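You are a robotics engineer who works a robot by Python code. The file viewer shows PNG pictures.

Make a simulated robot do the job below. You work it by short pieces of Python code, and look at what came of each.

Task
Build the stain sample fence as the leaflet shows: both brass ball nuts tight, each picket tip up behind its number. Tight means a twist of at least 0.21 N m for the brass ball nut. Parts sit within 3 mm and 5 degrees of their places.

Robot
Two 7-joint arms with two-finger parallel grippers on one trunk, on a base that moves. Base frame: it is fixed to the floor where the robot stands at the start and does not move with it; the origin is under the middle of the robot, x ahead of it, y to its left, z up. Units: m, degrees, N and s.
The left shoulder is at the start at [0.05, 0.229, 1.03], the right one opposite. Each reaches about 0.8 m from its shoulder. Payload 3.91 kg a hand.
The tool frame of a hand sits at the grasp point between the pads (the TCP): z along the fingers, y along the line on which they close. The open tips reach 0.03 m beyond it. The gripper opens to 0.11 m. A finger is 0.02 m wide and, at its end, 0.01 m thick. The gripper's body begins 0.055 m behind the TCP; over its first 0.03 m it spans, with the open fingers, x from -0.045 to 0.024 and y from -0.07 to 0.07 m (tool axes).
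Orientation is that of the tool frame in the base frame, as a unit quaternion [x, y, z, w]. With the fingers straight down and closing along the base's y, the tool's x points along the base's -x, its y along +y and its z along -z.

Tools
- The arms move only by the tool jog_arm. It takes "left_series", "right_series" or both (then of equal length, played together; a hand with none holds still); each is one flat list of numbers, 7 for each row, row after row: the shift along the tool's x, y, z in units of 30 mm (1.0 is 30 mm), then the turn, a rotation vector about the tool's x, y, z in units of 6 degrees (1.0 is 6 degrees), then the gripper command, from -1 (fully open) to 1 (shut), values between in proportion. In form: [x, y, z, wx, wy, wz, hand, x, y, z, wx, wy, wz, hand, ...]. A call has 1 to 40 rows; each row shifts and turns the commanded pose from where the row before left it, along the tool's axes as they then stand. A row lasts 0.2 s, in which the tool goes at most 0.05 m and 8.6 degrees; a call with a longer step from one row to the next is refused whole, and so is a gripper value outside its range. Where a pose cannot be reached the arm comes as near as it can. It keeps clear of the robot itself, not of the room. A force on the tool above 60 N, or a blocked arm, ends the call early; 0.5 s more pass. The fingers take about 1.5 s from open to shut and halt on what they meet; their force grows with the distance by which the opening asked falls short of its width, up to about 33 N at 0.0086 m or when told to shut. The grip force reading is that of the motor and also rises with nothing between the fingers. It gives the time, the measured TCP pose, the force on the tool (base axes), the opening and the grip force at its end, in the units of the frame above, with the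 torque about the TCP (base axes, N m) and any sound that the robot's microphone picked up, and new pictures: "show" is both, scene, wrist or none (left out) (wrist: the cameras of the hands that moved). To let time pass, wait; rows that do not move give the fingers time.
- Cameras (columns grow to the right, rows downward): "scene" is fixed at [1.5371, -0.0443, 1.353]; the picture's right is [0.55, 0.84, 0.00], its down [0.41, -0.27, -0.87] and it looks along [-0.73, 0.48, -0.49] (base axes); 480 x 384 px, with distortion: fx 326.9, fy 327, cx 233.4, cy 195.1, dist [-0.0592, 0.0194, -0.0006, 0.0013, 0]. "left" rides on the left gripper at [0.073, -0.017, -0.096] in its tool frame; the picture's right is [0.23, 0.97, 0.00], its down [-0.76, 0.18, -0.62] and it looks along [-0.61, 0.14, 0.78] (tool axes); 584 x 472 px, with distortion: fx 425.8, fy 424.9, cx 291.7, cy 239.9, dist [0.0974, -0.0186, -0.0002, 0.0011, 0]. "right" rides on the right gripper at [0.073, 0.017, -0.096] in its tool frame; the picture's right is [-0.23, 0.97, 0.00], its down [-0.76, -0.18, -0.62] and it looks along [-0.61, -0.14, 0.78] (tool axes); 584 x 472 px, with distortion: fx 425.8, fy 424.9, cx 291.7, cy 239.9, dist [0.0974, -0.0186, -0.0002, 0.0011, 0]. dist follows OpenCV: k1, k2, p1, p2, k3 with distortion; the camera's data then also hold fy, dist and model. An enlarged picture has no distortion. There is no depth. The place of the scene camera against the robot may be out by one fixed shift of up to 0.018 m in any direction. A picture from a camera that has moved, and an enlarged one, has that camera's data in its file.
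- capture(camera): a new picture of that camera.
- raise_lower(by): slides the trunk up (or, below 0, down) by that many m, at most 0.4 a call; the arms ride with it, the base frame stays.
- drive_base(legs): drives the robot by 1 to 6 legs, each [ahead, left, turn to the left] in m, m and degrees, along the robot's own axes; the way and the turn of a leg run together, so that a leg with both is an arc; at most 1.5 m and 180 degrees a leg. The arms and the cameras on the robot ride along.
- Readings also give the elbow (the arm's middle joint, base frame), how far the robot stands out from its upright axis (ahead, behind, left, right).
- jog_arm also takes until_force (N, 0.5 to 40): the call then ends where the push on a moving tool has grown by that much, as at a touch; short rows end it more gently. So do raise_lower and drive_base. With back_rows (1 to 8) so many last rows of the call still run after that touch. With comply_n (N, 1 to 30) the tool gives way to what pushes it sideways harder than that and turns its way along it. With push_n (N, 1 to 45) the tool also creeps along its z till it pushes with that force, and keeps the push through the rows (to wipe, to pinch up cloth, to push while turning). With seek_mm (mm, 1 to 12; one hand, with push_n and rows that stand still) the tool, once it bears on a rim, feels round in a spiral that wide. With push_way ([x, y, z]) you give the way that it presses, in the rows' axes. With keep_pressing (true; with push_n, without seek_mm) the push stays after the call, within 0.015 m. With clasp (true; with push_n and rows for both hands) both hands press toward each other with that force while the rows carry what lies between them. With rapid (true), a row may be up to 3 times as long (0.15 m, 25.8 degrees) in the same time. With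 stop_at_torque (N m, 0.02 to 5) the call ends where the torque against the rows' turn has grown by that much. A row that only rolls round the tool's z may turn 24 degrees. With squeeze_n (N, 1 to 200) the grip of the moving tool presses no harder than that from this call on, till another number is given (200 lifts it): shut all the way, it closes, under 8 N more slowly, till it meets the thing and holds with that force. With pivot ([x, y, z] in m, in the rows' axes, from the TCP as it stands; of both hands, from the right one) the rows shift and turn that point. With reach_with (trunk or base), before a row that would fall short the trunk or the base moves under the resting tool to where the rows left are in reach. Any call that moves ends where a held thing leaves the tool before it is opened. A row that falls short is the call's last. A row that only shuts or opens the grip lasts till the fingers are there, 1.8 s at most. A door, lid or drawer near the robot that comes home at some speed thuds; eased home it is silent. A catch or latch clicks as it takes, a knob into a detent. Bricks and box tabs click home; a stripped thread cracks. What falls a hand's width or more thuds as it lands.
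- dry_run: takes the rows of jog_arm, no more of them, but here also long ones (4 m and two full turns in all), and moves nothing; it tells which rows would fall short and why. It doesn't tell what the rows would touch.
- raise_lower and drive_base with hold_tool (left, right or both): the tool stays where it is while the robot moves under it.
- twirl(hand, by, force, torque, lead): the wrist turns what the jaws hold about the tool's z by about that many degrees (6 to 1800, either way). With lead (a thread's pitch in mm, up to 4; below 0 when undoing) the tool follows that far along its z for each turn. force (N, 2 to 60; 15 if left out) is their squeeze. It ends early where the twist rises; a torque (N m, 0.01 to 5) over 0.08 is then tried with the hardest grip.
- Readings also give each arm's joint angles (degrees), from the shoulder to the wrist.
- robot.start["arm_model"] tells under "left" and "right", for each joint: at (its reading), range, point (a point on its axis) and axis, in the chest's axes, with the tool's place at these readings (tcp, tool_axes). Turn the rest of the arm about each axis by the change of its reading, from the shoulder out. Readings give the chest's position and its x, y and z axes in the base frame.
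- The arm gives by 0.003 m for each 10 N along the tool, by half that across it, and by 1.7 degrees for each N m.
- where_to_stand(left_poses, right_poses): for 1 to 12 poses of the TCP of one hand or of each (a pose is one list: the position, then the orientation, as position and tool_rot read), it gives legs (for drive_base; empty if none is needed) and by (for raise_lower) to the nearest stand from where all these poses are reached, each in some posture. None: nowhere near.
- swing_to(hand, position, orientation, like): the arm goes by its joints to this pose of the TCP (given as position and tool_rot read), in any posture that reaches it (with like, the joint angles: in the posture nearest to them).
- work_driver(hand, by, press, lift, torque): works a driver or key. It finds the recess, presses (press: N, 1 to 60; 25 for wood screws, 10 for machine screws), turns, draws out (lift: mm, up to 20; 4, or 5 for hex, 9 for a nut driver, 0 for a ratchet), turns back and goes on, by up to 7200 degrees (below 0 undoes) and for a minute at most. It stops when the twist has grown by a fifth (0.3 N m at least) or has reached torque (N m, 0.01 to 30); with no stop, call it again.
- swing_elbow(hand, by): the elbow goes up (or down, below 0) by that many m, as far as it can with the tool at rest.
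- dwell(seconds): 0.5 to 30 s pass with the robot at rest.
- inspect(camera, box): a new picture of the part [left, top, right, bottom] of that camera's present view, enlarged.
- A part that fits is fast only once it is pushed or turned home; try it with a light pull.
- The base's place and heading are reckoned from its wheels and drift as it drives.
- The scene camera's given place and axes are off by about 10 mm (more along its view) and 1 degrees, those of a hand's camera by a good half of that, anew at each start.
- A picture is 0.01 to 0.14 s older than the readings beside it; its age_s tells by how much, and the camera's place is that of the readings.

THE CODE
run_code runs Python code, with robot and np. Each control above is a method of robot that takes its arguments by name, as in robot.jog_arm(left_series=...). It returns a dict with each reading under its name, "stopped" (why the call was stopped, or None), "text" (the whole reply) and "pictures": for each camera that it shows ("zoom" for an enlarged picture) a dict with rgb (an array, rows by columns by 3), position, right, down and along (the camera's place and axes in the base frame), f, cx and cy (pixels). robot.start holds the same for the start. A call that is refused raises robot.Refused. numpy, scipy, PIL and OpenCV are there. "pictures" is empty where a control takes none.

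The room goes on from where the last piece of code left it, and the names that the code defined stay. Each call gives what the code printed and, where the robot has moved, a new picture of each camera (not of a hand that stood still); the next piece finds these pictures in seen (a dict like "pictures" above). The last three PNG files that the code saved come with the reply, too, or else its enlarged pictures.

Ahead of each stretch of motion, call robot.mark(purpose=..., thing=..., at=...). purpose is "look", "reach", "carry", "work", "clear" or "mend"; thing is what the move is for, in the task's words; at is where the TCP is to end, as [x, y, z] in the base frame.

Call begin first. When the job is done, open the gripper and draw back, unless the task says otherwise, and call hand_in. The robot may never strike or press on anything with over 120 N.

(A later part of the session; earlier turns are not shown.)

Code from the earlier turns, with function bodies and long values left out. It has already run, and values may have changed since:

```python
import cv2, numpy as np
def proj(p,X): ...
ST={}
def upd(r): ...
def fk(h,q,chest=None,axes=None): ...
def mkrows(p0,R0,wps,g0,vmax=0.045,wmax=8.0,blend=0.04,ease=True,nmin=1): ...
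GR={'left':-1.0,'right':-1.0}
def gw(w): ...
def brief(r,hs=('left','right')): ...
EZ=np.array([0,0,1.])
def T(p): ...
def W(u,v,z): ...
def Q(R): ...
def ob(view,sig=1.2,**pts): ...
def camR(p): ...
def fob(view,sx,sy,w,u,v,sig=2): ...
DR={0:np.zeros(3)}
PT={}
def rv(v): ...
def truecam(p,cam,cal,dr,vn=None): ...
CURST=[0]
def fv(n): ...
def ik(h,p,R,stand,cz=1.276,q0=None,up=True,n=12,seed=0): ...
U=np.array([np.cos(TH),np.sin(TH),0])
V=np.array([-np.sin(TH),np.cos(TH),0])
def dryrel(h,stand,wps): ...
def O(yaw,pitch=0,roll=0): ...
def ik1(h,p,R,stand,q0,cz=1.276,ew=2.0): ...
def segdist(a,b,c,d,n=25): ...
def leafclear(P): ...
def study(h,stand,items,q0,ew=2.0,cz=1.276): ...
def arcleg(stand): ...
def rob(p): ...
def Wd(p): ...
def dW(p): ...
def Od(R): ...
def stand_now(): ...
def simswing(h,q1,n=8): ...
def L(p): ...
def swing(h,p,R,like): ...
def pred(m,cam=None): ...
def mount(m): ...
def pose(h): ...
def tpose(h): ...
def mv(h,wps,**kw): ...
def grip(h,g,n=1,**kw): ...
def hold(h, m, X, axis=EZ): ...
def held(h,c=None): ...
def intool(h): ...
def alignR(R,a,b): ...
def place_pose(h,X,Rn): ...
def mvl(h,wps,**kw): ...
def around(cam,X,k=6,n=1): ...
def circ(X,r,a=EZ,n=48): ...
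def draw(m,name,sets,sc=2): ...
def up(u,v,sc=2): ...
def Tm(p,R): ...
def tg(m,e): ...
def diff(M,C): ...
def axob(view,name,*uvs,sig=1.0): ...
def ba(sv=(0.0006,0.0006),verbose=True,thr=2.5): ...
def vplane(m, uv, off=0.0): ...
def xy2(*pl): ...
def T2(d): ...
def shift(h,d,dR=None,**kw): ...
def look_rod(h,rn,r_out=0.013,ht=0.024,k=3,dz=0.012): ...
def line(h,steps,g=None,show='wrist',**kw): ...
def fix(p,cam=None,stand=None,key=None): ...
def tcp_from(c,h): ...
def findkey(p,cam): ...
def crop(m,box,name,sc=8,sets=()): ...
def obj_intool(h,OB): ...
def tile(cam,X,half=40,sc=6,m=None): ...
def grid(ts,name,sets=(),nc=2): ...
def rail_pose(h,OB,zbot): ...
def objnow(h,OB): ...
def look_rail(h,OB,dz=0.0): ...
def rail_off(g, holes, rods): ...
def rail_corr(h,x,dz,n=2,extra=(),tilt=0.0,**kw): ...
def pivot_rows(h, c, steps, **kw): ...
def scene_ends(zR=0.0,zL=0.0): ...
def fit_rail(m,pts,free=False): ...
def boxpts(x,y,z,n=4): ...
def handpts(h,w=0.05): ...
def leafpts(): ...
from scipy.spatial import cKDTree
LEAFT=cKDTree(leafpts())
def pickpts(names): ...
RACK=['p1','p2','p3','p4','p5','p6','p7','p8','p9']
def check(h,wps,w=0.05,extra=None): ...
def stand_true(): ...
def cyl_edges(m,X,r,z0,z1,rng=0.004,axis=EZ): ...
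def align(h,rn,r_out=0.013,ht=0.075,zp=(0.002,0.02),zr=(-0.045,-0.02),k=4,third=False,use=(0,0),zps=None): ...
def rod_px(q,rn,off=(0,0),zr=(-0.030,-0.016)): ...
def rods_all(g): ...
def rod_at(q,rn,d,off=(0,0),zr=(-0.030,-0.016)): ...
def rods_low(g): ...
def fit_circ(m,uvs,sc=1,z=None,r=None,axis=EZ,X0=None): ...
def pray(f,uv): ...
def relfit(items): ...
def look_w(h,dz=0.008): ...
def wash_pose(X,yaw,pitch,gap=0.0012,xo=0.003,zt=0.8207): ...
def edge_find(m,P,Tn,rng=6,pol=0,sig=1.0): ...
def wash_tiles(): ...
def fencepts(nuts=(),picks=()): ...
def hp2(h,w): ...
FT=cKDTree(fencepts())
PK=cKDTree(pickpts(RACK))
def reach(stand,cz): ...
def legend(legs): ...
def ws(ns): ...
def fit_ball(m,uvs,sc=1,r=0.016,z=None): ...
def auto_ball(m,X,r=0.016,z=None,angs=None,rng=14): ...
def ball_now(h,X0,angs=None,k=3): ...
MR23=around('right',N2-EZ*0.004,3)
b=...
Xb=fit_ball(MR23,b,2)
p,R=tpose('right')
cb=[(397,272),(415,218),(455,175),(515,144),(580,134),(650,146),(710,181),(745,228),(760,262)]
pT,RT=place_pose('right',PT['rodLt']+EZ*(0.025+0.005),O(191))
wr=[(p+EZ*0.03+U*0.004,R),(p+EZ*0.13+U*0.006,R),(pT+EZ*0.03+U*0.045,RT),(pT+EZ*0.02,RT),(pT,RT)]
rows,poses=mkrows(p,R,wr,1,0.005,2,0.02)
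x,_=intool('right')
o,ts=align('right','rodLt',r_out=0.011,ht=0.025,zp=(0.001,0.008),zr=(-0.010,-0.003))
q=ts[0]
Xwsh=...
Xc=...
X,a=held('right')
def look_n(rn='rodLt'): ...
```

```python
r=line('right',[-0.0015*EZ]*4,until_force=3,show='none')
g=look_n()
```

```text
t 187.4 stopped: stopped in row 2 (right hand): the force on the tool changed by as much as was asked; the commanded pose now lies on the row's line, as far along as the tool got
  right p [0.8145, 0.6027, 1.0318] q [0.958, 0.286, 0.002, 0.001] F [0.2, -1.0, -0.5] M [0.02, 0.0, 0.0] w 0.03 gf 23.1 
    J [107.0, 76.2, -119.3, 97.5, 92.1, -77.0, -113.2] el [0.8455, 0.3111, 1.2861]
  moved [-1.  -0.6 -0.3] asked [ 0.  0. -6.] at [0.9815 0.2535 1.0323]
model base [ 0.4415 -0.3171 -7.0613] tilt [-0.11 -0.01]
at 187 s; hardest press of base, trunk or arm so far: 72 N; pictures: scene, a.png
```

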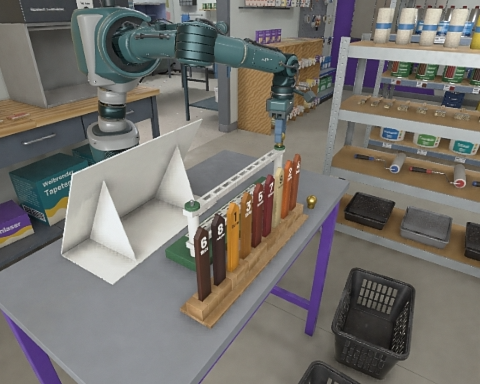

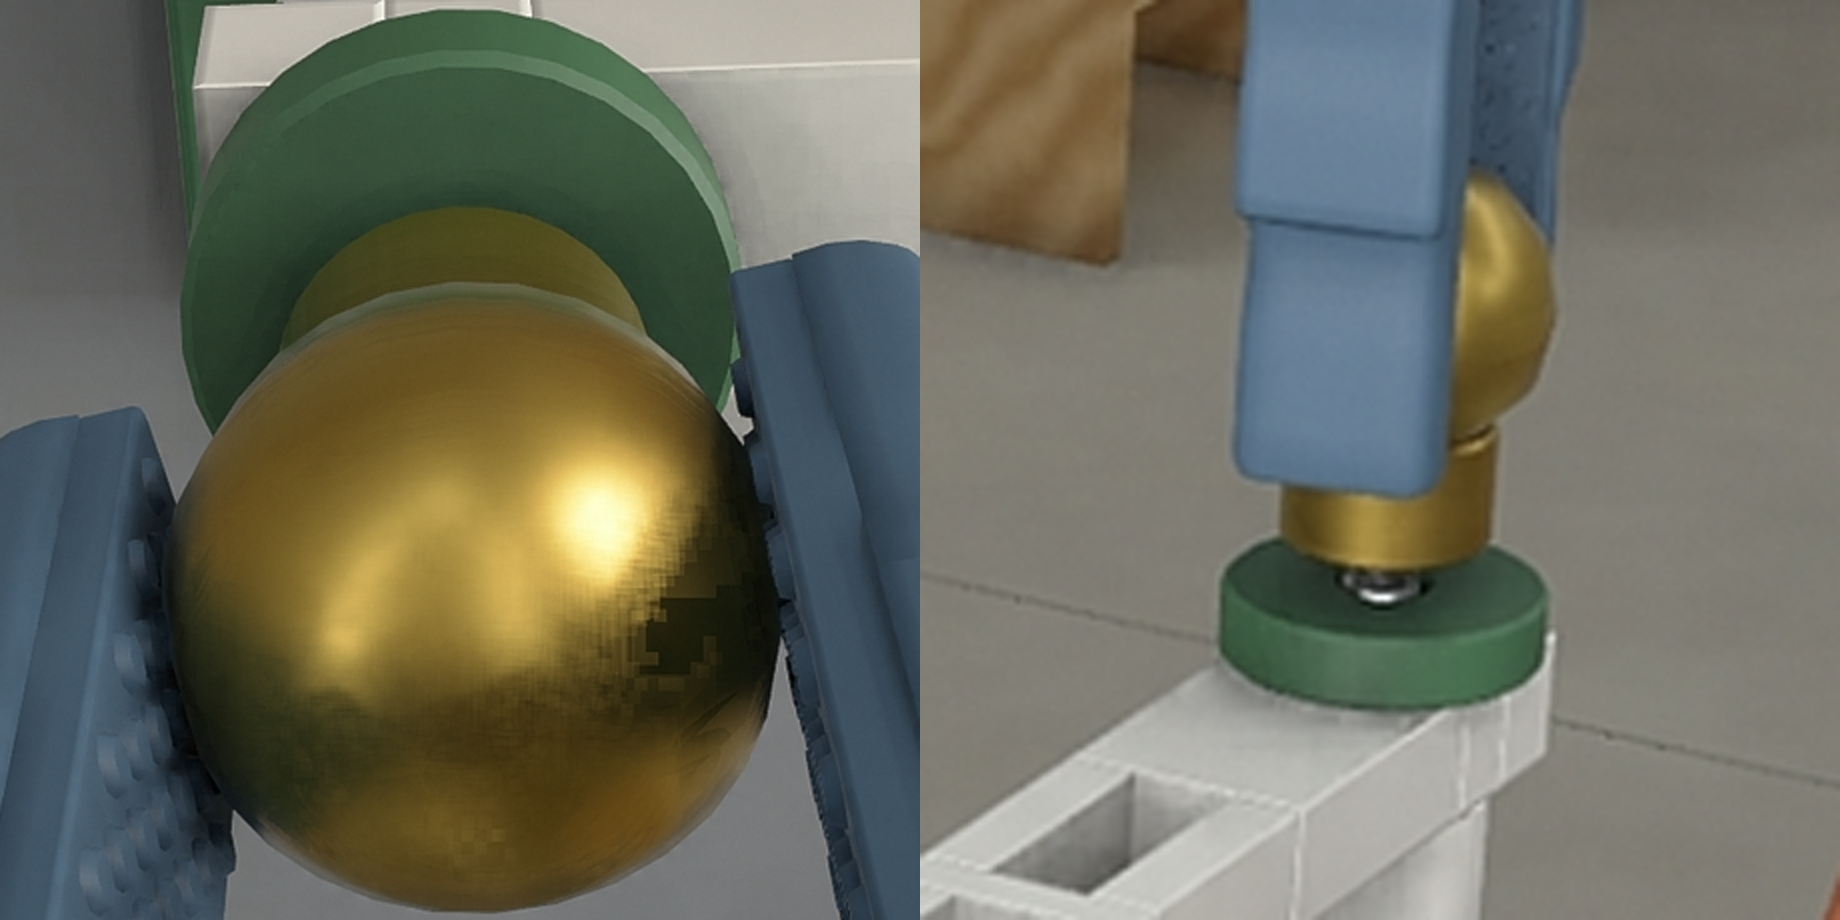

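```python
MSn0=around('scene',PT['rodLt']+EZ*0.002,6)
robot.mark(purpose='work',thing='brass ball nut',at=L(Wd(tpose('right')[0]-EZ*0.005)))
r=upd(robot.twirl(hand='right',by=720,force=18,torque=0.3,lead=1.25));print(r['text'])
c=PT['rodLt']+EZ*0.002
g=grid([tile('scene',c,92,5,MSn0),tile('scene',c,92,5,around('scene',c,6))],'a.png');print(T(tpose('right')[0]))
```

```text
time: 225.8
left_position: [0.1223, 0.8422, 1.0969]
left_tool_rot: [0.087, 0.996, 0.001, 0.001]
left_wrist_force: [0.0, -0.6, -0.2]
left_mean force: [-0.12, -0.02, -0.03]
left_moment: [-0.02, 0.03, 0.0]
left_width: 0.0549
left_finger_force: 0.1
left_joint angles: [90.8, 45.5, -88.2, 80.9, 90.2, -92.3, -54.7]
left_elbow: [-0.0773, 0.618, 1.2734]
right_position: [0.8148, 0.6025, 1.0304]
right_tool_rot: [-0.284, 0.959, -0.004, 0.006]
right_wrist_force: [-0.6, -0.5, -0.3]
right_mean force: [0.05, -0.17, 0.08]
right_moment: [-0.01, 0.02, 0.03]
right_width: 0.0468
right_finger_force: 0.1
right_joint angles: [52.9, 75.2, -54.6, 97.5, 80.4, -90.9, 66.6]
right_elbow: [0.8424, 0.3044, 1.2202]
trunk travel left (down, up): [-0.492, 0.011]
robot x, y, heading: [0.301, 0.26, 80.3]
stands out: [0.594, 0.295, 0.498, 0.587]
chest position: [0.3043, 0.2646, 1.2686]
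chest axes: [[0.1721, 0.9851, 0.0], [-0.9851, 0.1721, 0.0], [0.0, 0.0, 1.0]]
hardest press of base, trunk or arm so far: 72 N
stops so far: 2
fingers rolled: 720.0
strokes: 5
[0.9815 0.253  1.0313]
at 226 s; hardest press of base, trunk or arm so far: 72 N; pictures: scene, right, a.png
```

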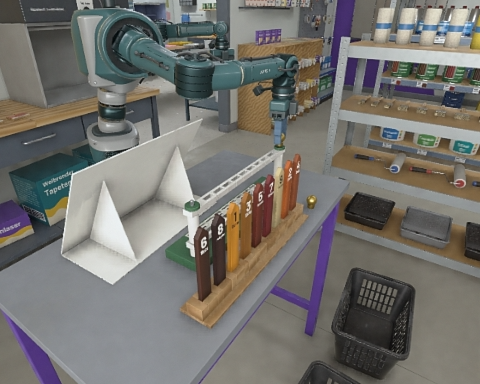

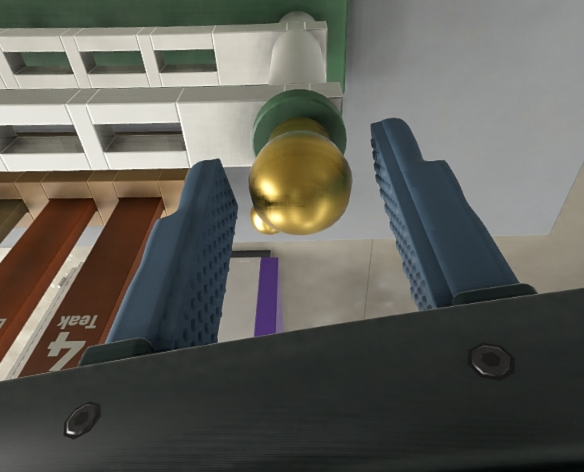

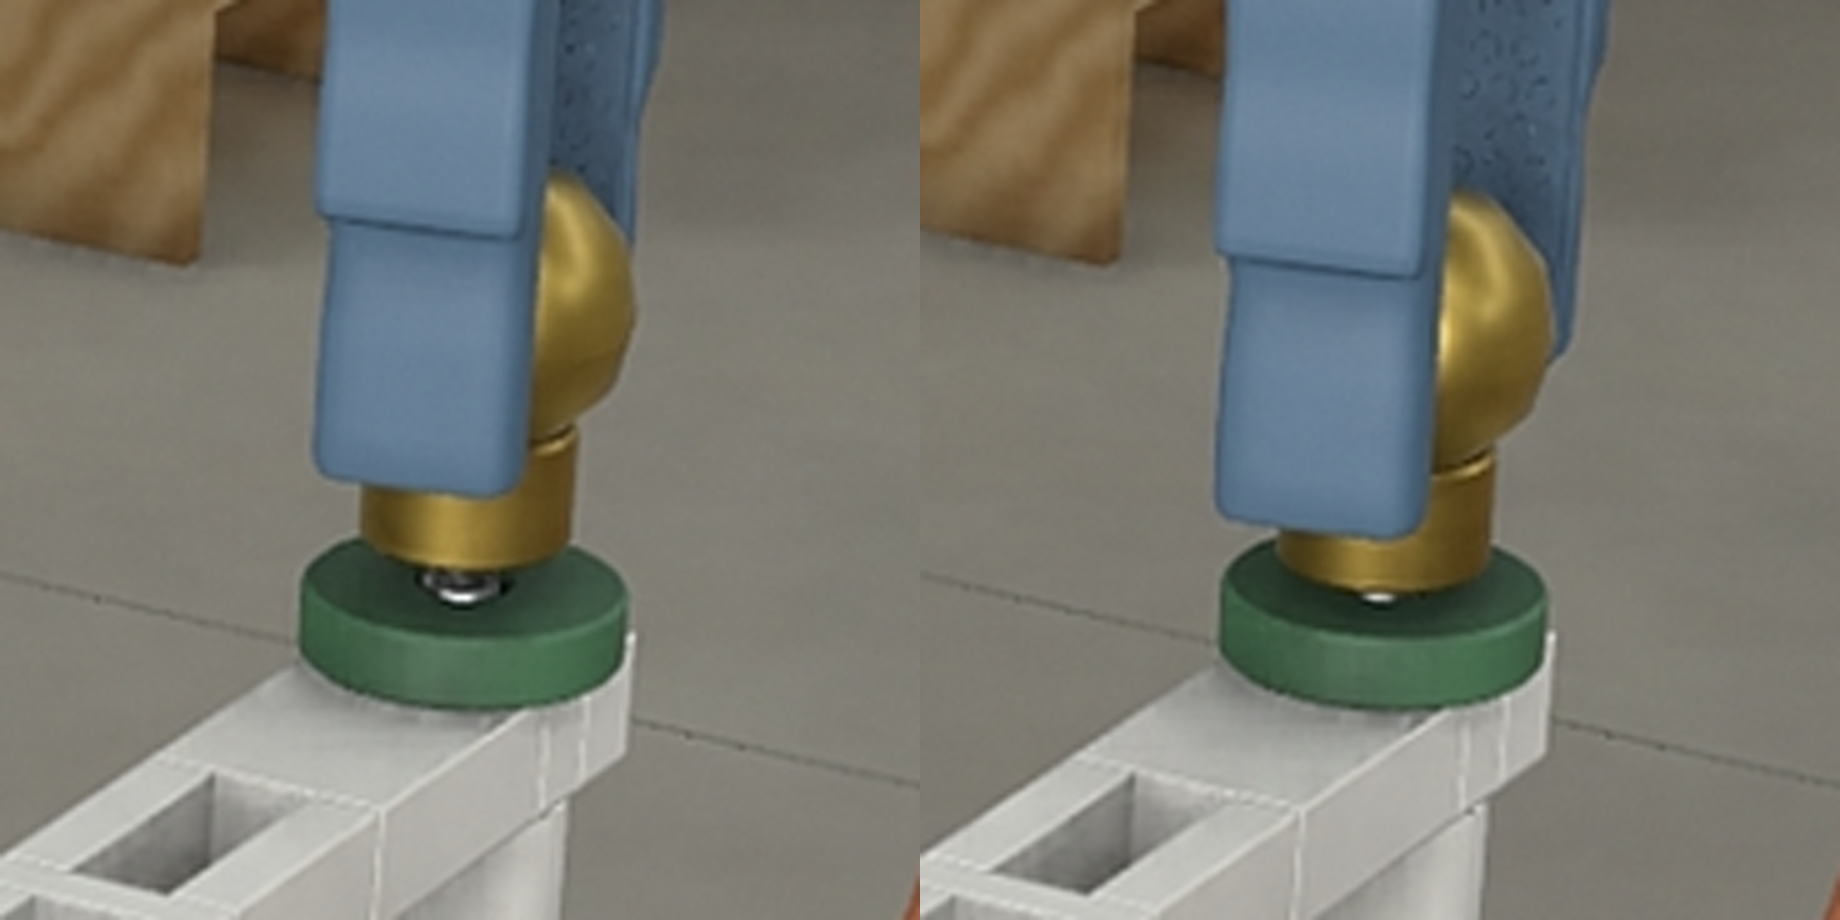

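```python
GR['right']=gw(0.047)
p,R=tpose('right');print(np.degrees((R*O(11).inv()).as_rotvec()))
q=check('right',[(p,O(71)),(p,O(131)),(p,O(191))],0.046)
q=check('right',[(p,O(-20)),(p,O(-50))],0.046)
c_=dW(np.array(ST['chest position']));Ax=rv([0,0,DR[4][2]])@np.array(ST['chest axes']).T
P,_=fk('right',np.array(ST['right_joint angles']),c_,Ax);print([T(x).round(3) for x in P]);print('upper arm clr',LEAFT.query(np.linspace(P[1],P[3],30))[0].min())
```

```text
[-0.3168 -0.7932 -0.096 ]
{'hand_leaf': 0.133, 'arm_leaf': 0.101, 'hand_rack': 0.095, 'table': 0.181, 'err': 0.001, 'reach': 0.431} q [  56.   76.  -58.   98.   82.  -90. -113.] el [ 0.897 -0.036  1.226]
{'hand_leaf': 0.158, 'arm_leaf': 0.099, 'hand_rack': 0.101, 'table': 0.181, 'err': 0.001, 'reach': 0.431} q [ 52.  75. -53.  98.  81. -91. 127.] el [ 0.896 -0.035  1.22 ]
[array([0.548, 0.087, 1.269]), array([0.603, 0.053, 1.269]), array([0.689, 0.021, 1.254]), array([ 0.897, -0.034,  1.221]), array([0.937, 0.056, 1.218]), array([0.982, 0.255, 1.22 ]), array([0.982, 0.254, 1.165]), array([0.984, 0.253, 1.03 ])]
upper arm clr 0.1452531629102318
at 226 s; hardest press of base, trunk or arm so far: 72 N; pictures: none, as the robot has not moved
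```

```python
r=upd(robot.twirl(hand='right',by=360,force=18,torque=0.3,lead=1.25));brief(r,('right',));print(r['text'].split('stops so far')[1])
g=grid([tile('scene',c,92,5,MSn0),tile('scene',c,92,5,around('scene',c,6))],'a.png');print(T(tpose('right')[0]),T(dW(np.array(ST['right_elbow']))))
```

```text
t 252.6 stopped: None
  right p [0.8148, 0.6014, 1.0288] q [-0.282, 0.959, -0.004, 0.011] F [0.0, 0.4, 0.5] M [0.01, 0.02, -0.01] w 0.0477 gf 0.0 
    J [38.1, 71.2, -35.5, 98.1, 74.7, -96.3, 65.7] el [0.8387, 0.3054, 1.1929]
: 2
fingers rolled: 360.0
strokes: 3
[0.9812 0.2536 1.0287] [ 0.8923 -0.0316  1.1929]
at 253 s; hardest press of base, trunk or arm so far: 72 N; pictures: scene, a.png
```

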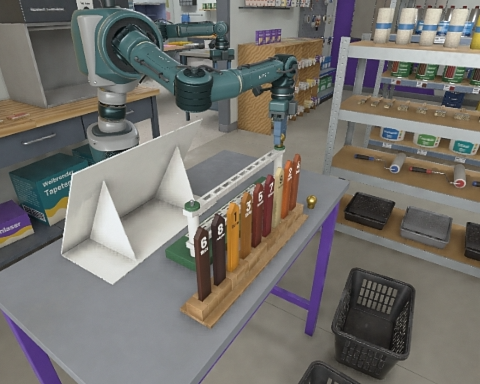

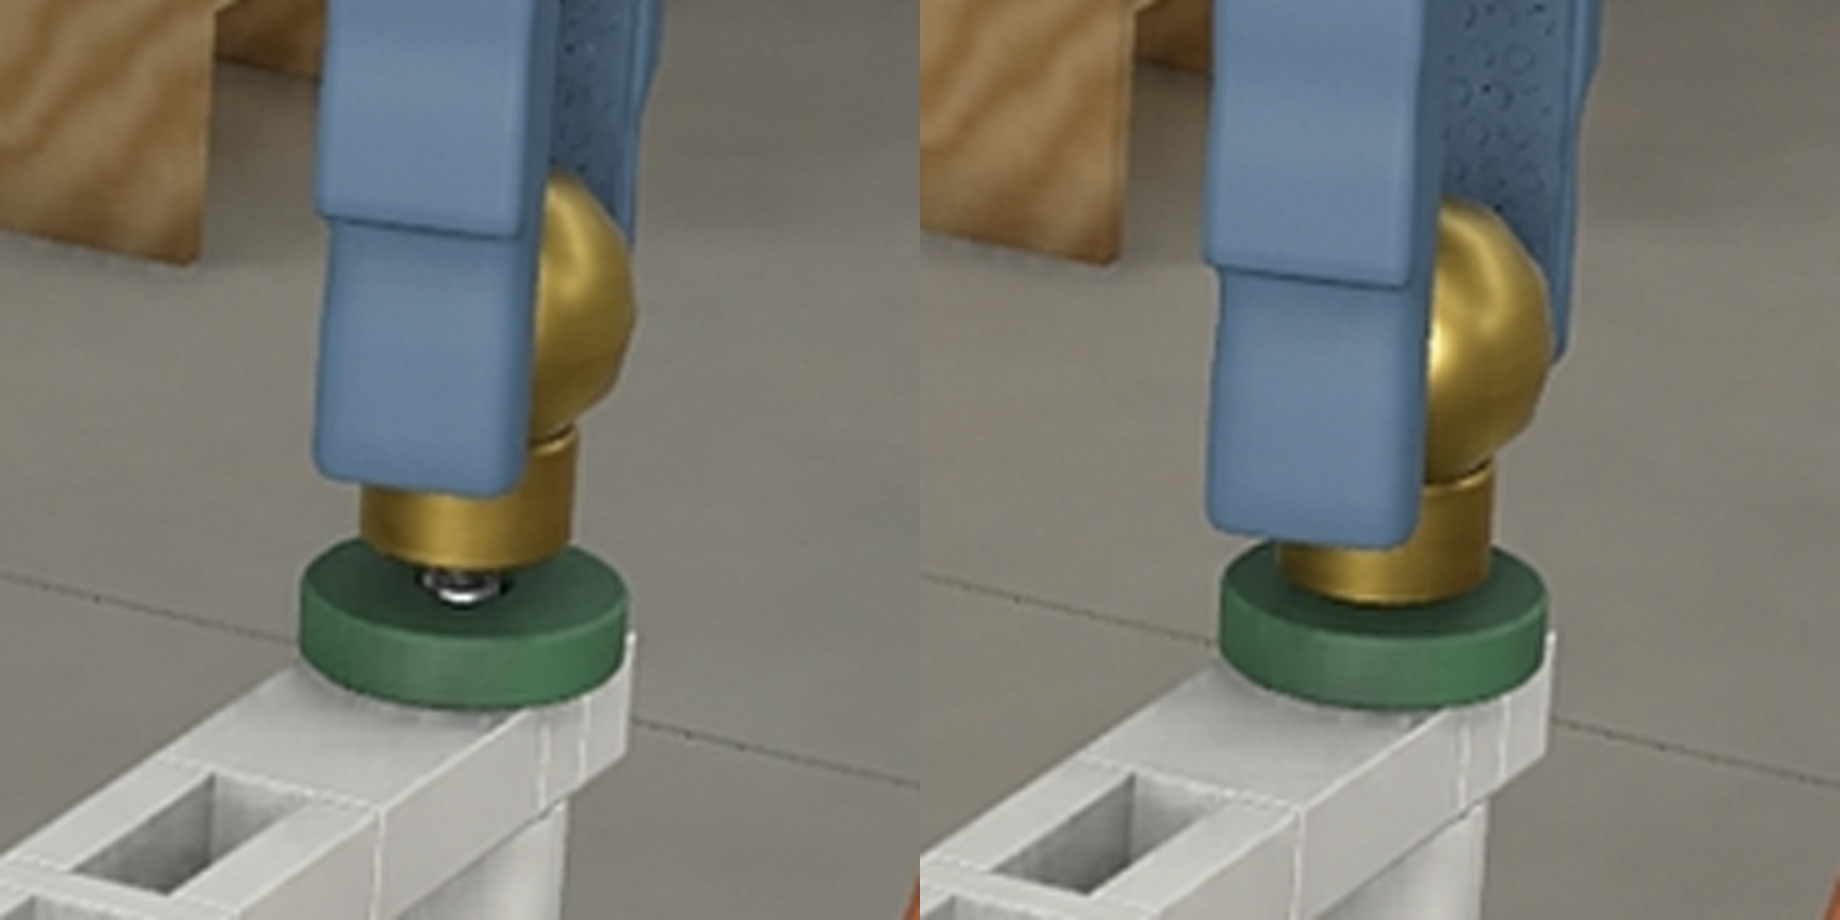

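```python
r=upd(robot.swing_elbow(hand='right',by=0.12));brief(r,('right',))
p,R=tpose('right');print(T(p),T(p+R.apply([0,0,0.0184])),T(dW(np.array(ST['right_elbow']))),np.degrees(T(R.apply([0,0,1]))))
X,m=ball_now('right',W(0.981,0.2539,1.0105))
```

```text
t 255.4 stopped: None
  right p [0.8147, 0.6013, 1.0291] q [-0.283, 0.959, -0.002, 0.01] F [0.4, 0.4, 0.3] M [0.02, -0.01, -0.02] w 0.0477 gf 0.1 
    J [119.0, 73.7, -134.7, 98.1, 94.5, -72.8, 67.9] el [0.8424, 0.3176, 1.306]
[0.9811 0.2535 1.029 ] [0.9815 0.2533 1.0106] [ 0.9003 -0.0217  1.306 ] [  1.1584  -0.4782 -57.2821]
ball [0.9827 0.2533 1.0086] r 16.0 rms 0.338
ball [0.9827 0.2533 1.0085] r 16.0 rms 0.176
ball [0.9826 0.2534 1.0085] r 16.0 rms 0.138
   in tool [-1.1  -0.18 20.48] 34
at 255 s; hardest press of base, trunk or arm so far: 72 N; pictures: scene, a.png
```

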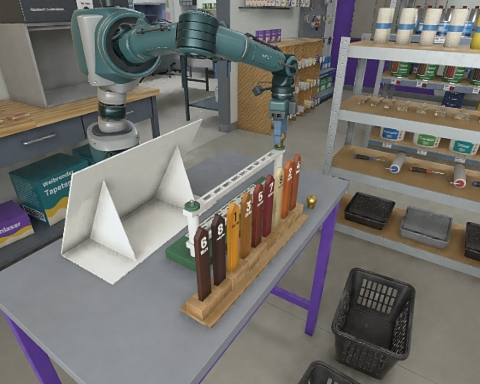

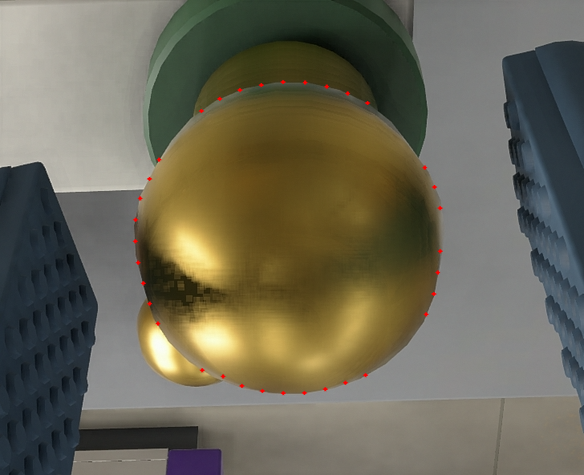

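```python
r=upd(robot.twirl(hand='right',by=900,force=18,torque=0.3,lead=1.25));brief(r,('right',));print(r['text'].split('stops so far')[1]);print({k:v for k,v in r.items() if k not in('text','pictures') and not k.startswith(('left','right','chest'))})
g=grid([tile('scene',c,92,5,MSn0),tile('scene',c,92,5,around('scene',c,6))],'a.png');print(T(tpose('right')[0]),T(dW(np.array(ST['right_elbow']))))
```

```text
t 290.2 stopped: the twist at the wrist rose to the torque asked for
  right p [0.8144, 0.6015, 1.0283] q [-0.176, 0.984, -0.005, 0.009] F [0.9, 0.3, 0.6] M [-0.03, -0.01, -0.02] w 0.0472 gf 0.0 
    J [75.5, 77.2, -82.5, 97.7, 85.0, -84.5, 80.5] el [0.8469, 0.3071, 1.2538]
: 2
fingers rolled: 366.0
strokes: 4
stopped: the twist at the wrist rose to the torque asked for
{'stopped': 'the twist at the wrist rose to the torque asked for', 'time': 290.2, 'trunk travel left (down, up)': [-0.491, 0.012], 'robot x, y, heading': [0.301, 0.26, 80.3], 'stands out': [0.594, 0.295, 0.499, 0.585], 'hardest press of base, trunk or arm so far': '72 N', 'stops so far': 2, 'fingers rolled': 366.0, 'strokes': 4}
[0.9815 0.2525 1.0293] [ 0.9006 -0.0331  1.2538]
at 290 s; hardest press of base, trunk or arm so far: 72 N; pictures: scene, right, a.png
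```

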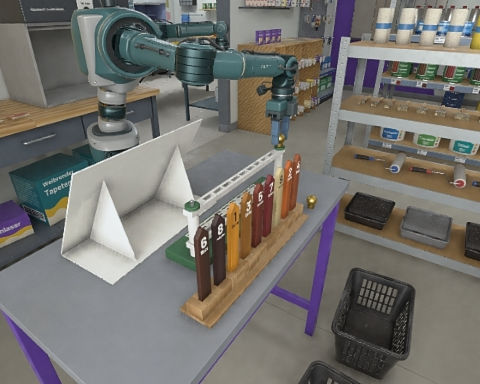

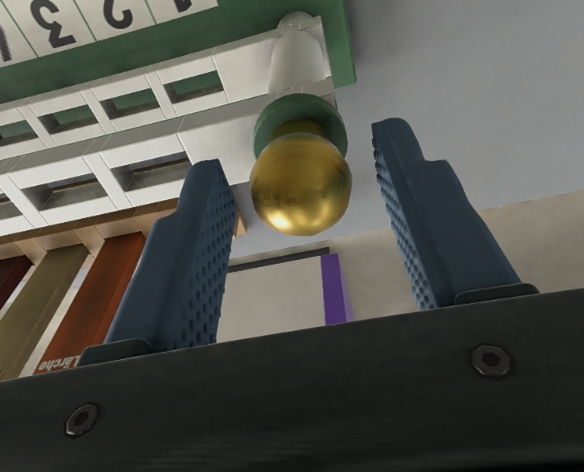

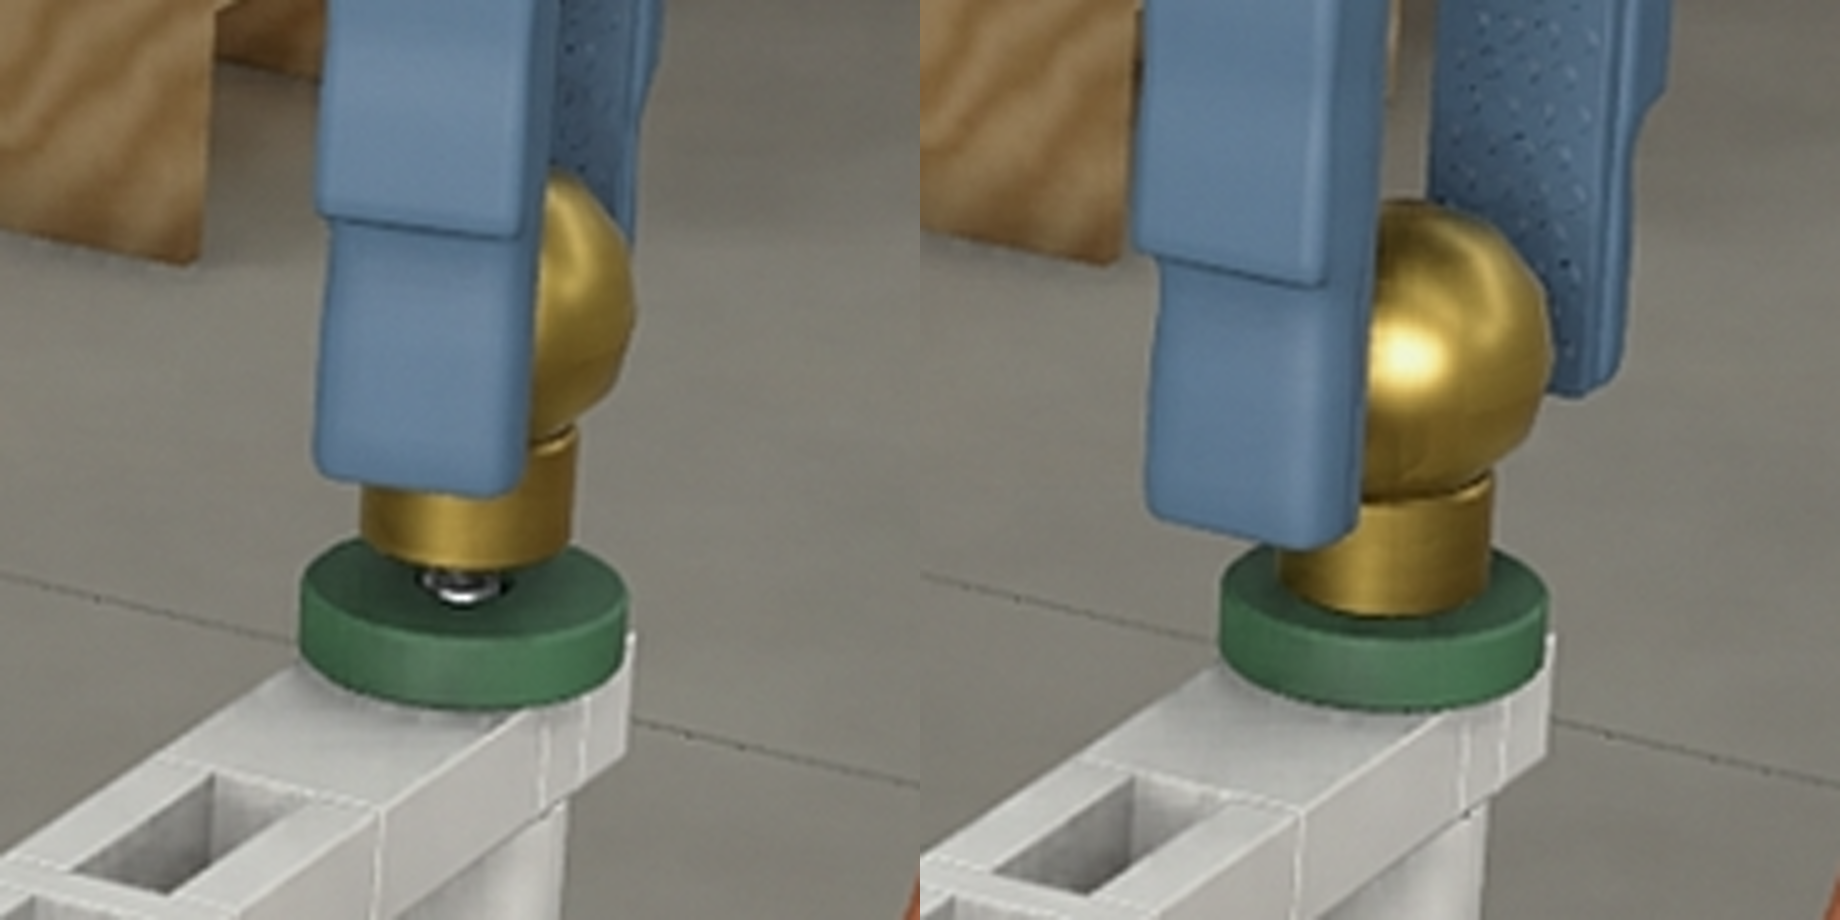

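```python
FT=cKDTree(fencepts(('rodLt',)));N1=W(1.1155,0.2272,0.846);out=[]
for yw in range(-180,180,15):
    mn=9;mk=9
    for dz in np.arange(0,0.2,0.01):
        H_=N1+EZ*(0.018+dz)+O(yw).apply(hp2('right',0.046));mn=min(mn,FT.query(H_)[0].min());mk=min(mk,PK.query(H_)[0].min())
    out.append((yw,round(mn*1000),round(mk*1000)))
print(out)
p,R=tpose('right');GR['right']=gw(0.047)
for yw in(-75,-60):
    wr=[(p+EZ*0.05,R),(W(1.08,0.245,1.085),O(yw*0.7)),(N1+EZ*0.19+V*0.005,O(yw)),(N1+EZ*0.06,O(yw)),(N1+EZ*0.018,O(yw))]
    check('right',wr,0.047);mv('right',wr,dry=True)
```

```text
[(-180, 72, 8), (-165, 69, 13), (-150, 63, 23), (-135, 50, 29), (-120, 46, 31), (-105, 48, 34), (-90, 48, 32), (-75, 46, 29), (-60, 49, 23), (-45, 55, 10), (-30, 38, 8), (-15, 23, 12), (0, 20, 8), (15, 19, 13), (30, 21, 23), (45, 30, 29), (60, 45, 22), (75, 48, 4), (90, 48, 4), (105, 46, 13), (120, 49, 23), (135, 55, 10), (150, 65, 8), (165, 73, 12)]
{'hand_leaf': 0.167, 'arm_leaf': 0.067, 'hand_rack': 0.029, 'table': 0.014, 'err': 0.001, 'reach': 0.584} q [ 59.  56. -82.  42.  92. -66. 117.] el [0.898 0.06  1.177]
16 rows; every row is in reach
{'hand_leaf': 0.167, 'arm_leaf': 0.068, 'hand_rack': 0.024, 'table': 0.014, 'err': 0.001, 'reach': 0.584} q [ 59.  56. -82.  42.  92. -66. 102.] el [0.898 0.06  1.177]
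14 rows; every row is in reach
at 290 s; hardest press of base, trunk or arm so far: 72 N; pictures: scene
```

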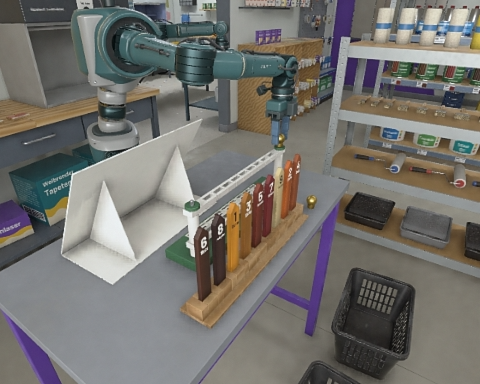

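```python
def armclr(q=None,h='right'):
    q=np.array(ST[h+'_joint angles'] if q is None else q,float)
    c_=dW(np.array(ST['chest position']));Ax=rv([0,0,DR[CURST[0]][2]])@np.array(ST['chest axes']).T;P,_=fk(h,q,c_,Ax)
    ua=np.linspace(P[1],P[3],30);fa=np.linspace(P[3],P[5],30);PKk=cKDTree(pickpts(RACK)) if RACK else LEAFT
    print('axis to leaflet: upper %.3f fore %.3f | fore to rack %.3f fence %.3f'%(LEAFT.query(ua)[0].min(),LEAFT.query(fa)[0].min(),PKk.query(fa)[0].min(),FT.query(fa)[0].min()),'el',T(P[3]).round(3),'chest z',round(c_[2],3))
wr=[(p+EZ*0.05,R),(W(1.085,0.24,1.09),O(35)),(N1+EZ*0.19+V*0.003,O(45)),(N1+EZ*0.075,O(45))]
q=check('right',wr,0.047);armclr(q)
robot.mark(purpose='reach',thing='brass ball nut',at=L(Wd(N1+EZ*0.018)))
r=mvl('right',wr,vmax=0.035,blend=0.03);armclr()
X,m=ball_now('right',N1,k=4)
p,R=tpose('right');q=check('right',[(N1+EZ*0.018,O(45))],0.047);armclr(q)
```

```text
{'hand_leaf': 0.167, 'arm_leaf': 0.095, 'hand_rack': 0.029, 'table': 0.071, 'err': 0.002, 'reach': 0.565} q [ 65.  63. -83.  52.  90. -71.   2.] el [0.906 0.035 1.207]
axis to leaflet: upper 0.137 fore 0.150 | fore to rack 0.112 fence 0.150 el [0.906 0.035 1.207] chest z 1.271
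t 293.3 stopped: None
  right p [0.9473, 0.6289, 0.92] q [-0.555, 0.832, 0.001, -0.002] F [0.0, 0.0, 0.1] M [0.01, 0.0, 0.02] w 0.0472 gf 0.0 
    J [64.9, 62.8, -81.9, 51.9, 90.2, -71.9, 0.9] el [0.8214, 0.3742, 1.2028]
  err [-1.2442  1.3108  0.2219] [0.1128 0.2603 0.3231]
axis to leaflet: upper 0.135 fore 0.147 | fore to rack 0.111 fence 0.151 el [0.904 0.034 1.205] chest z 1.27
ball [1.1155 0.2273 0.8451] r 16.0 rms 0.481
ball [1.1165 0.228  0.8425] r 16.0 rms 0.113
ball [1.1165 0.2279 0.8427] r 16.0 rms 0.131
   in tool [-0.5  -2.23 78.5 ] 32
{'hand_leaf': 0.231, 'arm_leaf': 0.066, 'hand_rack': 0.029, 'table': 0.014, 'err': 0.001, 'reach': 0.585} q [ 59.  56. -82.  41.  92. -66.  -3.] el [0.897 0.06  1.176]
axis to leaflet: upper 0.110 fore 0.121 | fore to rack 0.071 fence 0.114 el [0.897 0.06  1.176] chest z 1.27
at 293 s; hardest press of base, trunk or arm so far: 72 N; pictures: scene, right, a.png
```

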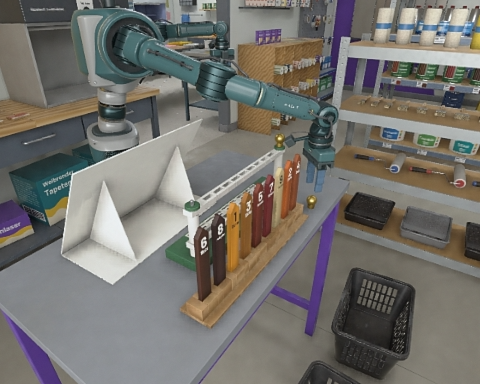

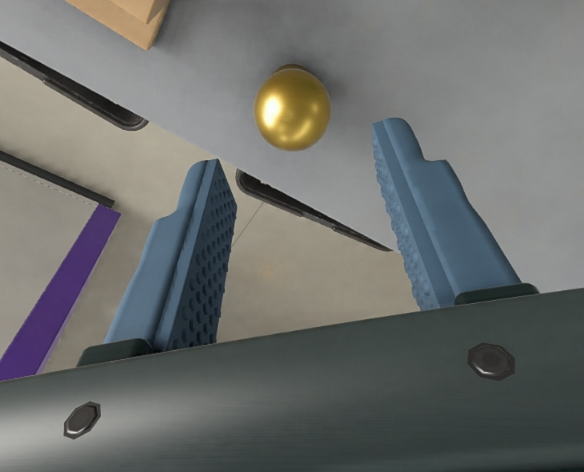

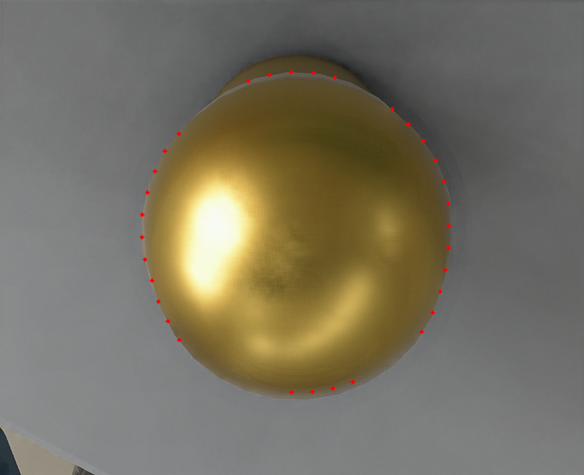

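```python
N1=W(1.1157,0.2273,0.845);G=N1+EZ*0.0184
r=mvl('right',[(G+EZ*0.03,O(45)),(G,O(45),gw(0.042))],vmax=0.025,blend=0.015);armclr()
def ball_dir(h,X0,zt,k=3):
    X,m=ball_now(h,X0,k=k);p,R=tpose(h);o=fix(m)['position'];a=R.inv().apply(o-p);b=R.inv().apply(X-p);x=a+(b-a)*0.984;print('   unbiased in tool',(x*1000).round(2));return x,m
x,m=ball_dir('right',N1,0)
```

```text
t 294.6 stopped: None
  right p [0.9497, 0.6277, 0.8617] q [-0.551, 0.834, -0.002, 0.002] F [-0.5, 0.5, 0.2] M [0.04, 0.01, -0.02] w 0.0419 gf 0.1 
    J [58.7, 56.5, -80.9, 41.9, 91.3, -65.8, -3.0] el [0.8076, 0.3902, 1.1746]
  err [ 1.1494 -1.3006 -0.0238] [ 0.0361 -0.4381 -0.2204]
axis to leaflet: upper 0.110 fore 0.120 | fore to rack 0.069 fence 0.114 el [0.897 0.058 1.175] chest z 1.27
ball [1.1163 0.2266 0.8438] r 16.0 rms 0.245
ball [1.116  0.2264 0.8439] r 16.0 rms 0.158
ball [1.1159 0.2263 0.8442] r 16.0 rms 0.152
   in tool [-0.13  0.87 19.16] 36
   unbiased in tool [ 0.97  1.06 17.34]
at 295 s; hardest press of base, trunk or arm so far: 72 N; pictures: scene, right, a.png
```

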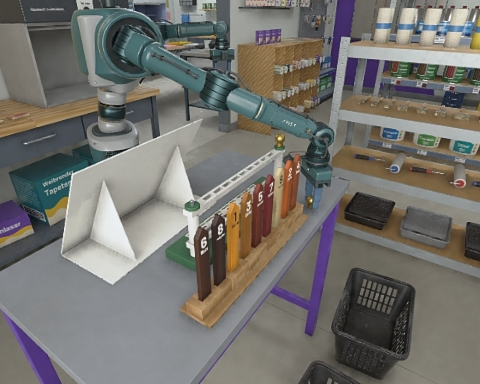

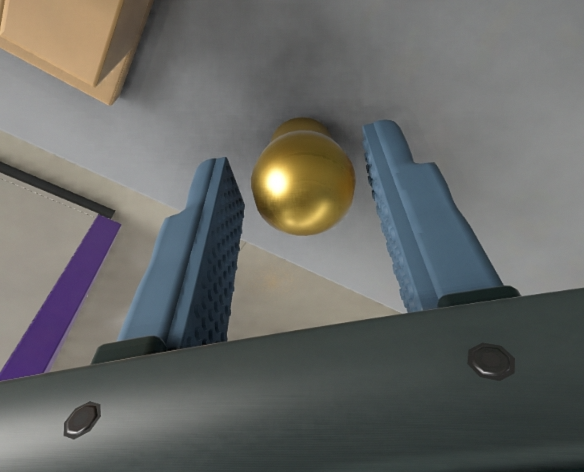

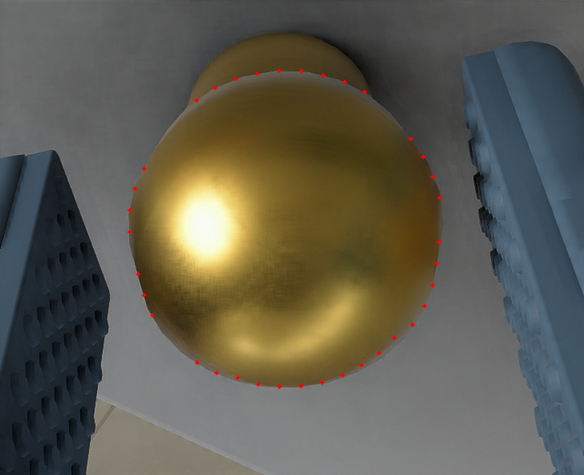

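```python
p,R=tpose('right');d=R.apply([0.0004,0.0009,0]);r=line('right',[d],g=[gw(0.038)],show='none')
r=grip('right',1,squeeze_n=28)
MR24=around('right',N1-EZ*0.004,3);draw(MR24,'a.png',[],2)
```

```text
t 295.3 stopped: None
  right p [0.9492, 0.627, 0.863] q [-0.551, 0.834, -0.002, 0.002] F [0.2, 0.3, 0.5] M [0.04, 0.01, 0.01] w 0.0382 gf 0.0 
    J [58.6, 56.8, -80.9, 42.6, 91.1, -65.7, -2.5] el [0.81, 0.3875, 1.1771]
  moved [-2.3  0.8  0.7] asked [-0.9  0.4 -0. ] at [1.114  0.2265 0.8641]
t 296.1 stopped: None
  right p [0.9493, 0.6269, 0.8631] q [-0.551, 0.835, -0.003, 0.003] F [-0.3, 0.2, 0.6] M [0.0, 0.02, 0.01] w 0.0308 gf 25.5 
    J [58.6, 56.8, -80.9, 42.6, 91.1, -65.7, -2.5] el [0.81, 0.3875, 1.1771]
at 296 s; hardest press of base, trunk or arm so far: 72 N; pictures: scene, right, a.png
```

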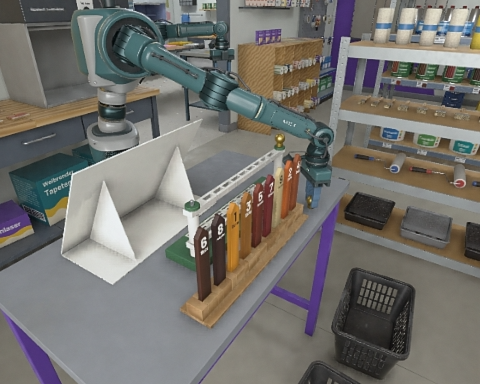

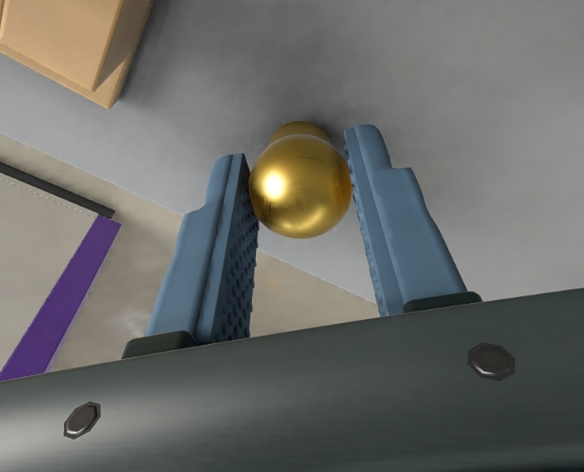

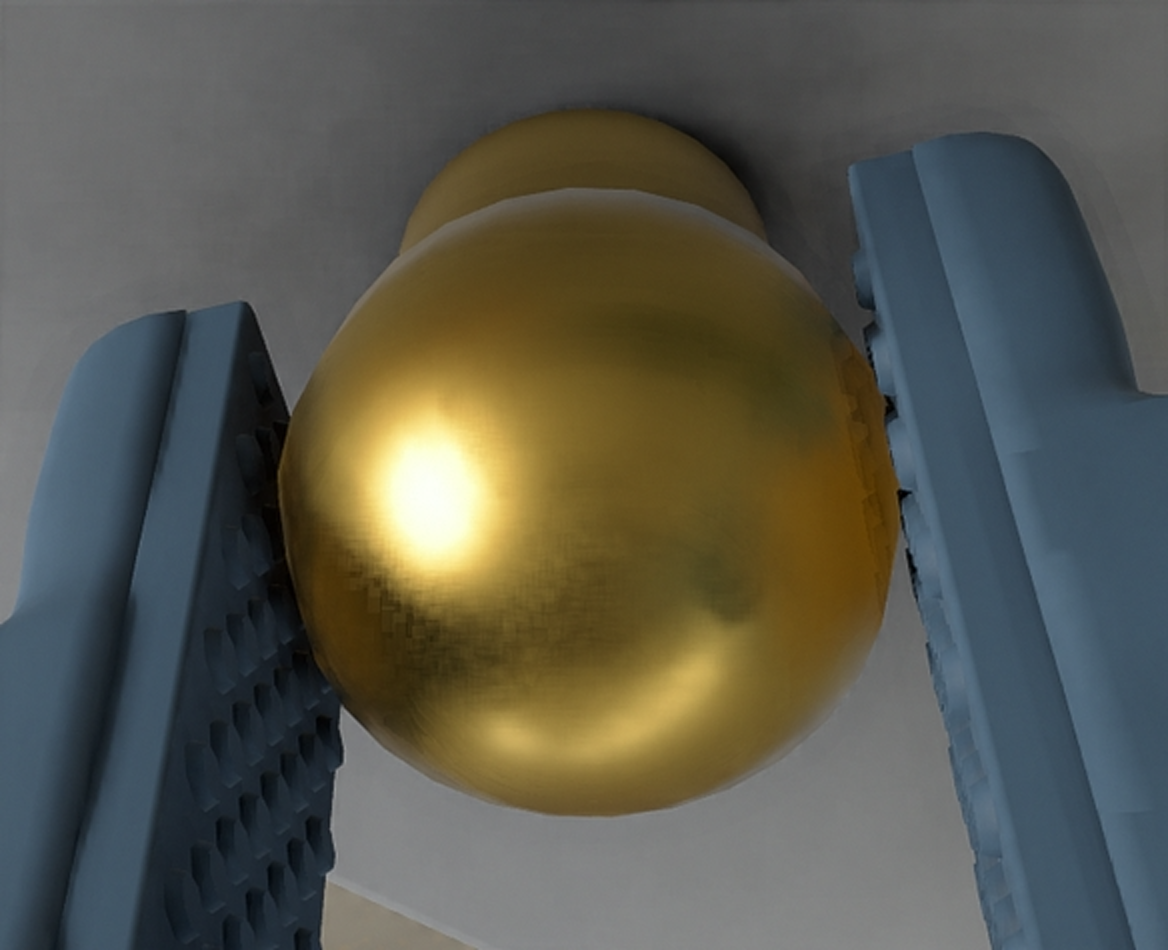

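```python
b=[(279,480),(291,420),(340,330),(410,245),(500,201),(570,188),(635,190),(700,207),(775,248),(840,330),(899,500),(886,600),(855,680),(790,755),(700,797),(600,816),(500,806),(420,772),(345,705),(298,600)]
Xb=fit_ball(MR24,b,2);p,R=tpose('right');print(R.inv().apply(Xb-p)*1000)
cb=[(400,252),(415,200),(455,155),(515,121),(590,108),(655,119),(715,155),(752,200),(767,240)]
Xc,_=fit_circ(MR24,cb,2,z=Xb[2]-0.0245);print(R.inv().apply(Xc-p)*1000)
hold('right',MR24,Xb);print(intool('right'))
pT,RT=place_pose('right',PT['rodRt']+EZ*(0.025+0.005),O(90));print(T(pT),np.degrees((RT*O(90).inv()).as_rotvec()))
wr=[(p+EZ*0.215,R),(W(1.07,0.15,1.115),O(55)),(W(0.995,-0.125,1.10),RT),(pT+EZ*0.025,RT),(pT,RT)]
q=check('right',wr,0.032);armclr(q)
rows,poses=mkrows(p,R,wr,1,0.005,2,0.03);x,_=intool('right')
print(min(FT.query(pp+RR.apply(hp2('right',0.032)))[0].min() for pp,RR,_ in poses),min(PK.query(circ(pp+RR.apply(x)-EZ*0.025,0.011))[0].min() for pp,RR,_ in poses))
mv('right',wr,dry=True,vmax=0.04,blend=0.03)
```

```text
ball [1.1149 0.2269 0.8456] r 16.0 rms 0.201
[-0.8667 -0.113  18.4417]
centre [1.1149 0.2269 0.8211] r 11.06 rms 0.059
[-0.8035  0.0568 42.9411]
(array([-0.0009, -0.0001,  0.0184]), array([-0.0037, -0.006 , -1.    ]))
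[ 0.9798 -0.1658  1.0445] [ 0.3257 -0.2347  0.    ]
{'hand_leaf': 0.086, 'arm_leaf': 0.07, 'hand_rack': 0.027, 'table': 0.023, 'err': 0.002, 'reach': 0.579} q [ 87. 135. -96.  96.  92. -81. -71.] el [ 0.692 -0.245  1.28 ]
axis to leaflet: upper 0.236 fore 0.170 | fore to rack 0.233 fence 0.239 el [ 0.692 -0.245  1.28 ] chest z 1.27
0.02621938580987081 0.038591491819781006
19 rows; every row is in reach
at 296 s; hardest press of base, trunk or arm so far: 72 N; pictures: scene
```

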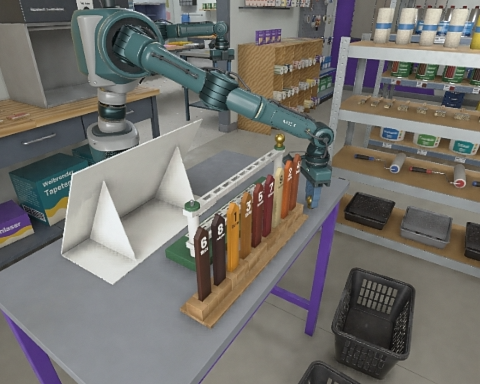

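```python
robot.mark(purpose='carry',thing='brass ball nut',at=L(Wd(pT-EZ*0.012)))
r=mvl('right',wr,vmax=0.04,blend=0.03);armclr()
g=look_n('rodRt')
```

```text
t 300.4 stopped: None
  right p [0.974, 0.2154, 1.045] q [0.83, -0.557, 0.001, -0.001] F [0.4, 0.4, -2.4] M [0.0, -0.01, 0.02] w 0.0308 gf 25.8 
    J [87.0, 134.1, -95.8, 95.3, 91.2, -81.7, -71.1] el [0.7328, 0.0372, 1.2772]
  err [2.6199 1.8988 0.1543] [-0.3333 -0.0332  0.0542]
axis to leaflet: upper 0.231 fore 0.170 | fore to rack 0.231 fence 0.239 el [ 0.696 -0.244  1.276] chest z 1.268
model base [3.0695 0.5293 5.1495] tilt [0.09 0.32]
at 300 s; hardest press of base, trunk or arm so far: 72 N; pictures: scene, right, a.png
```

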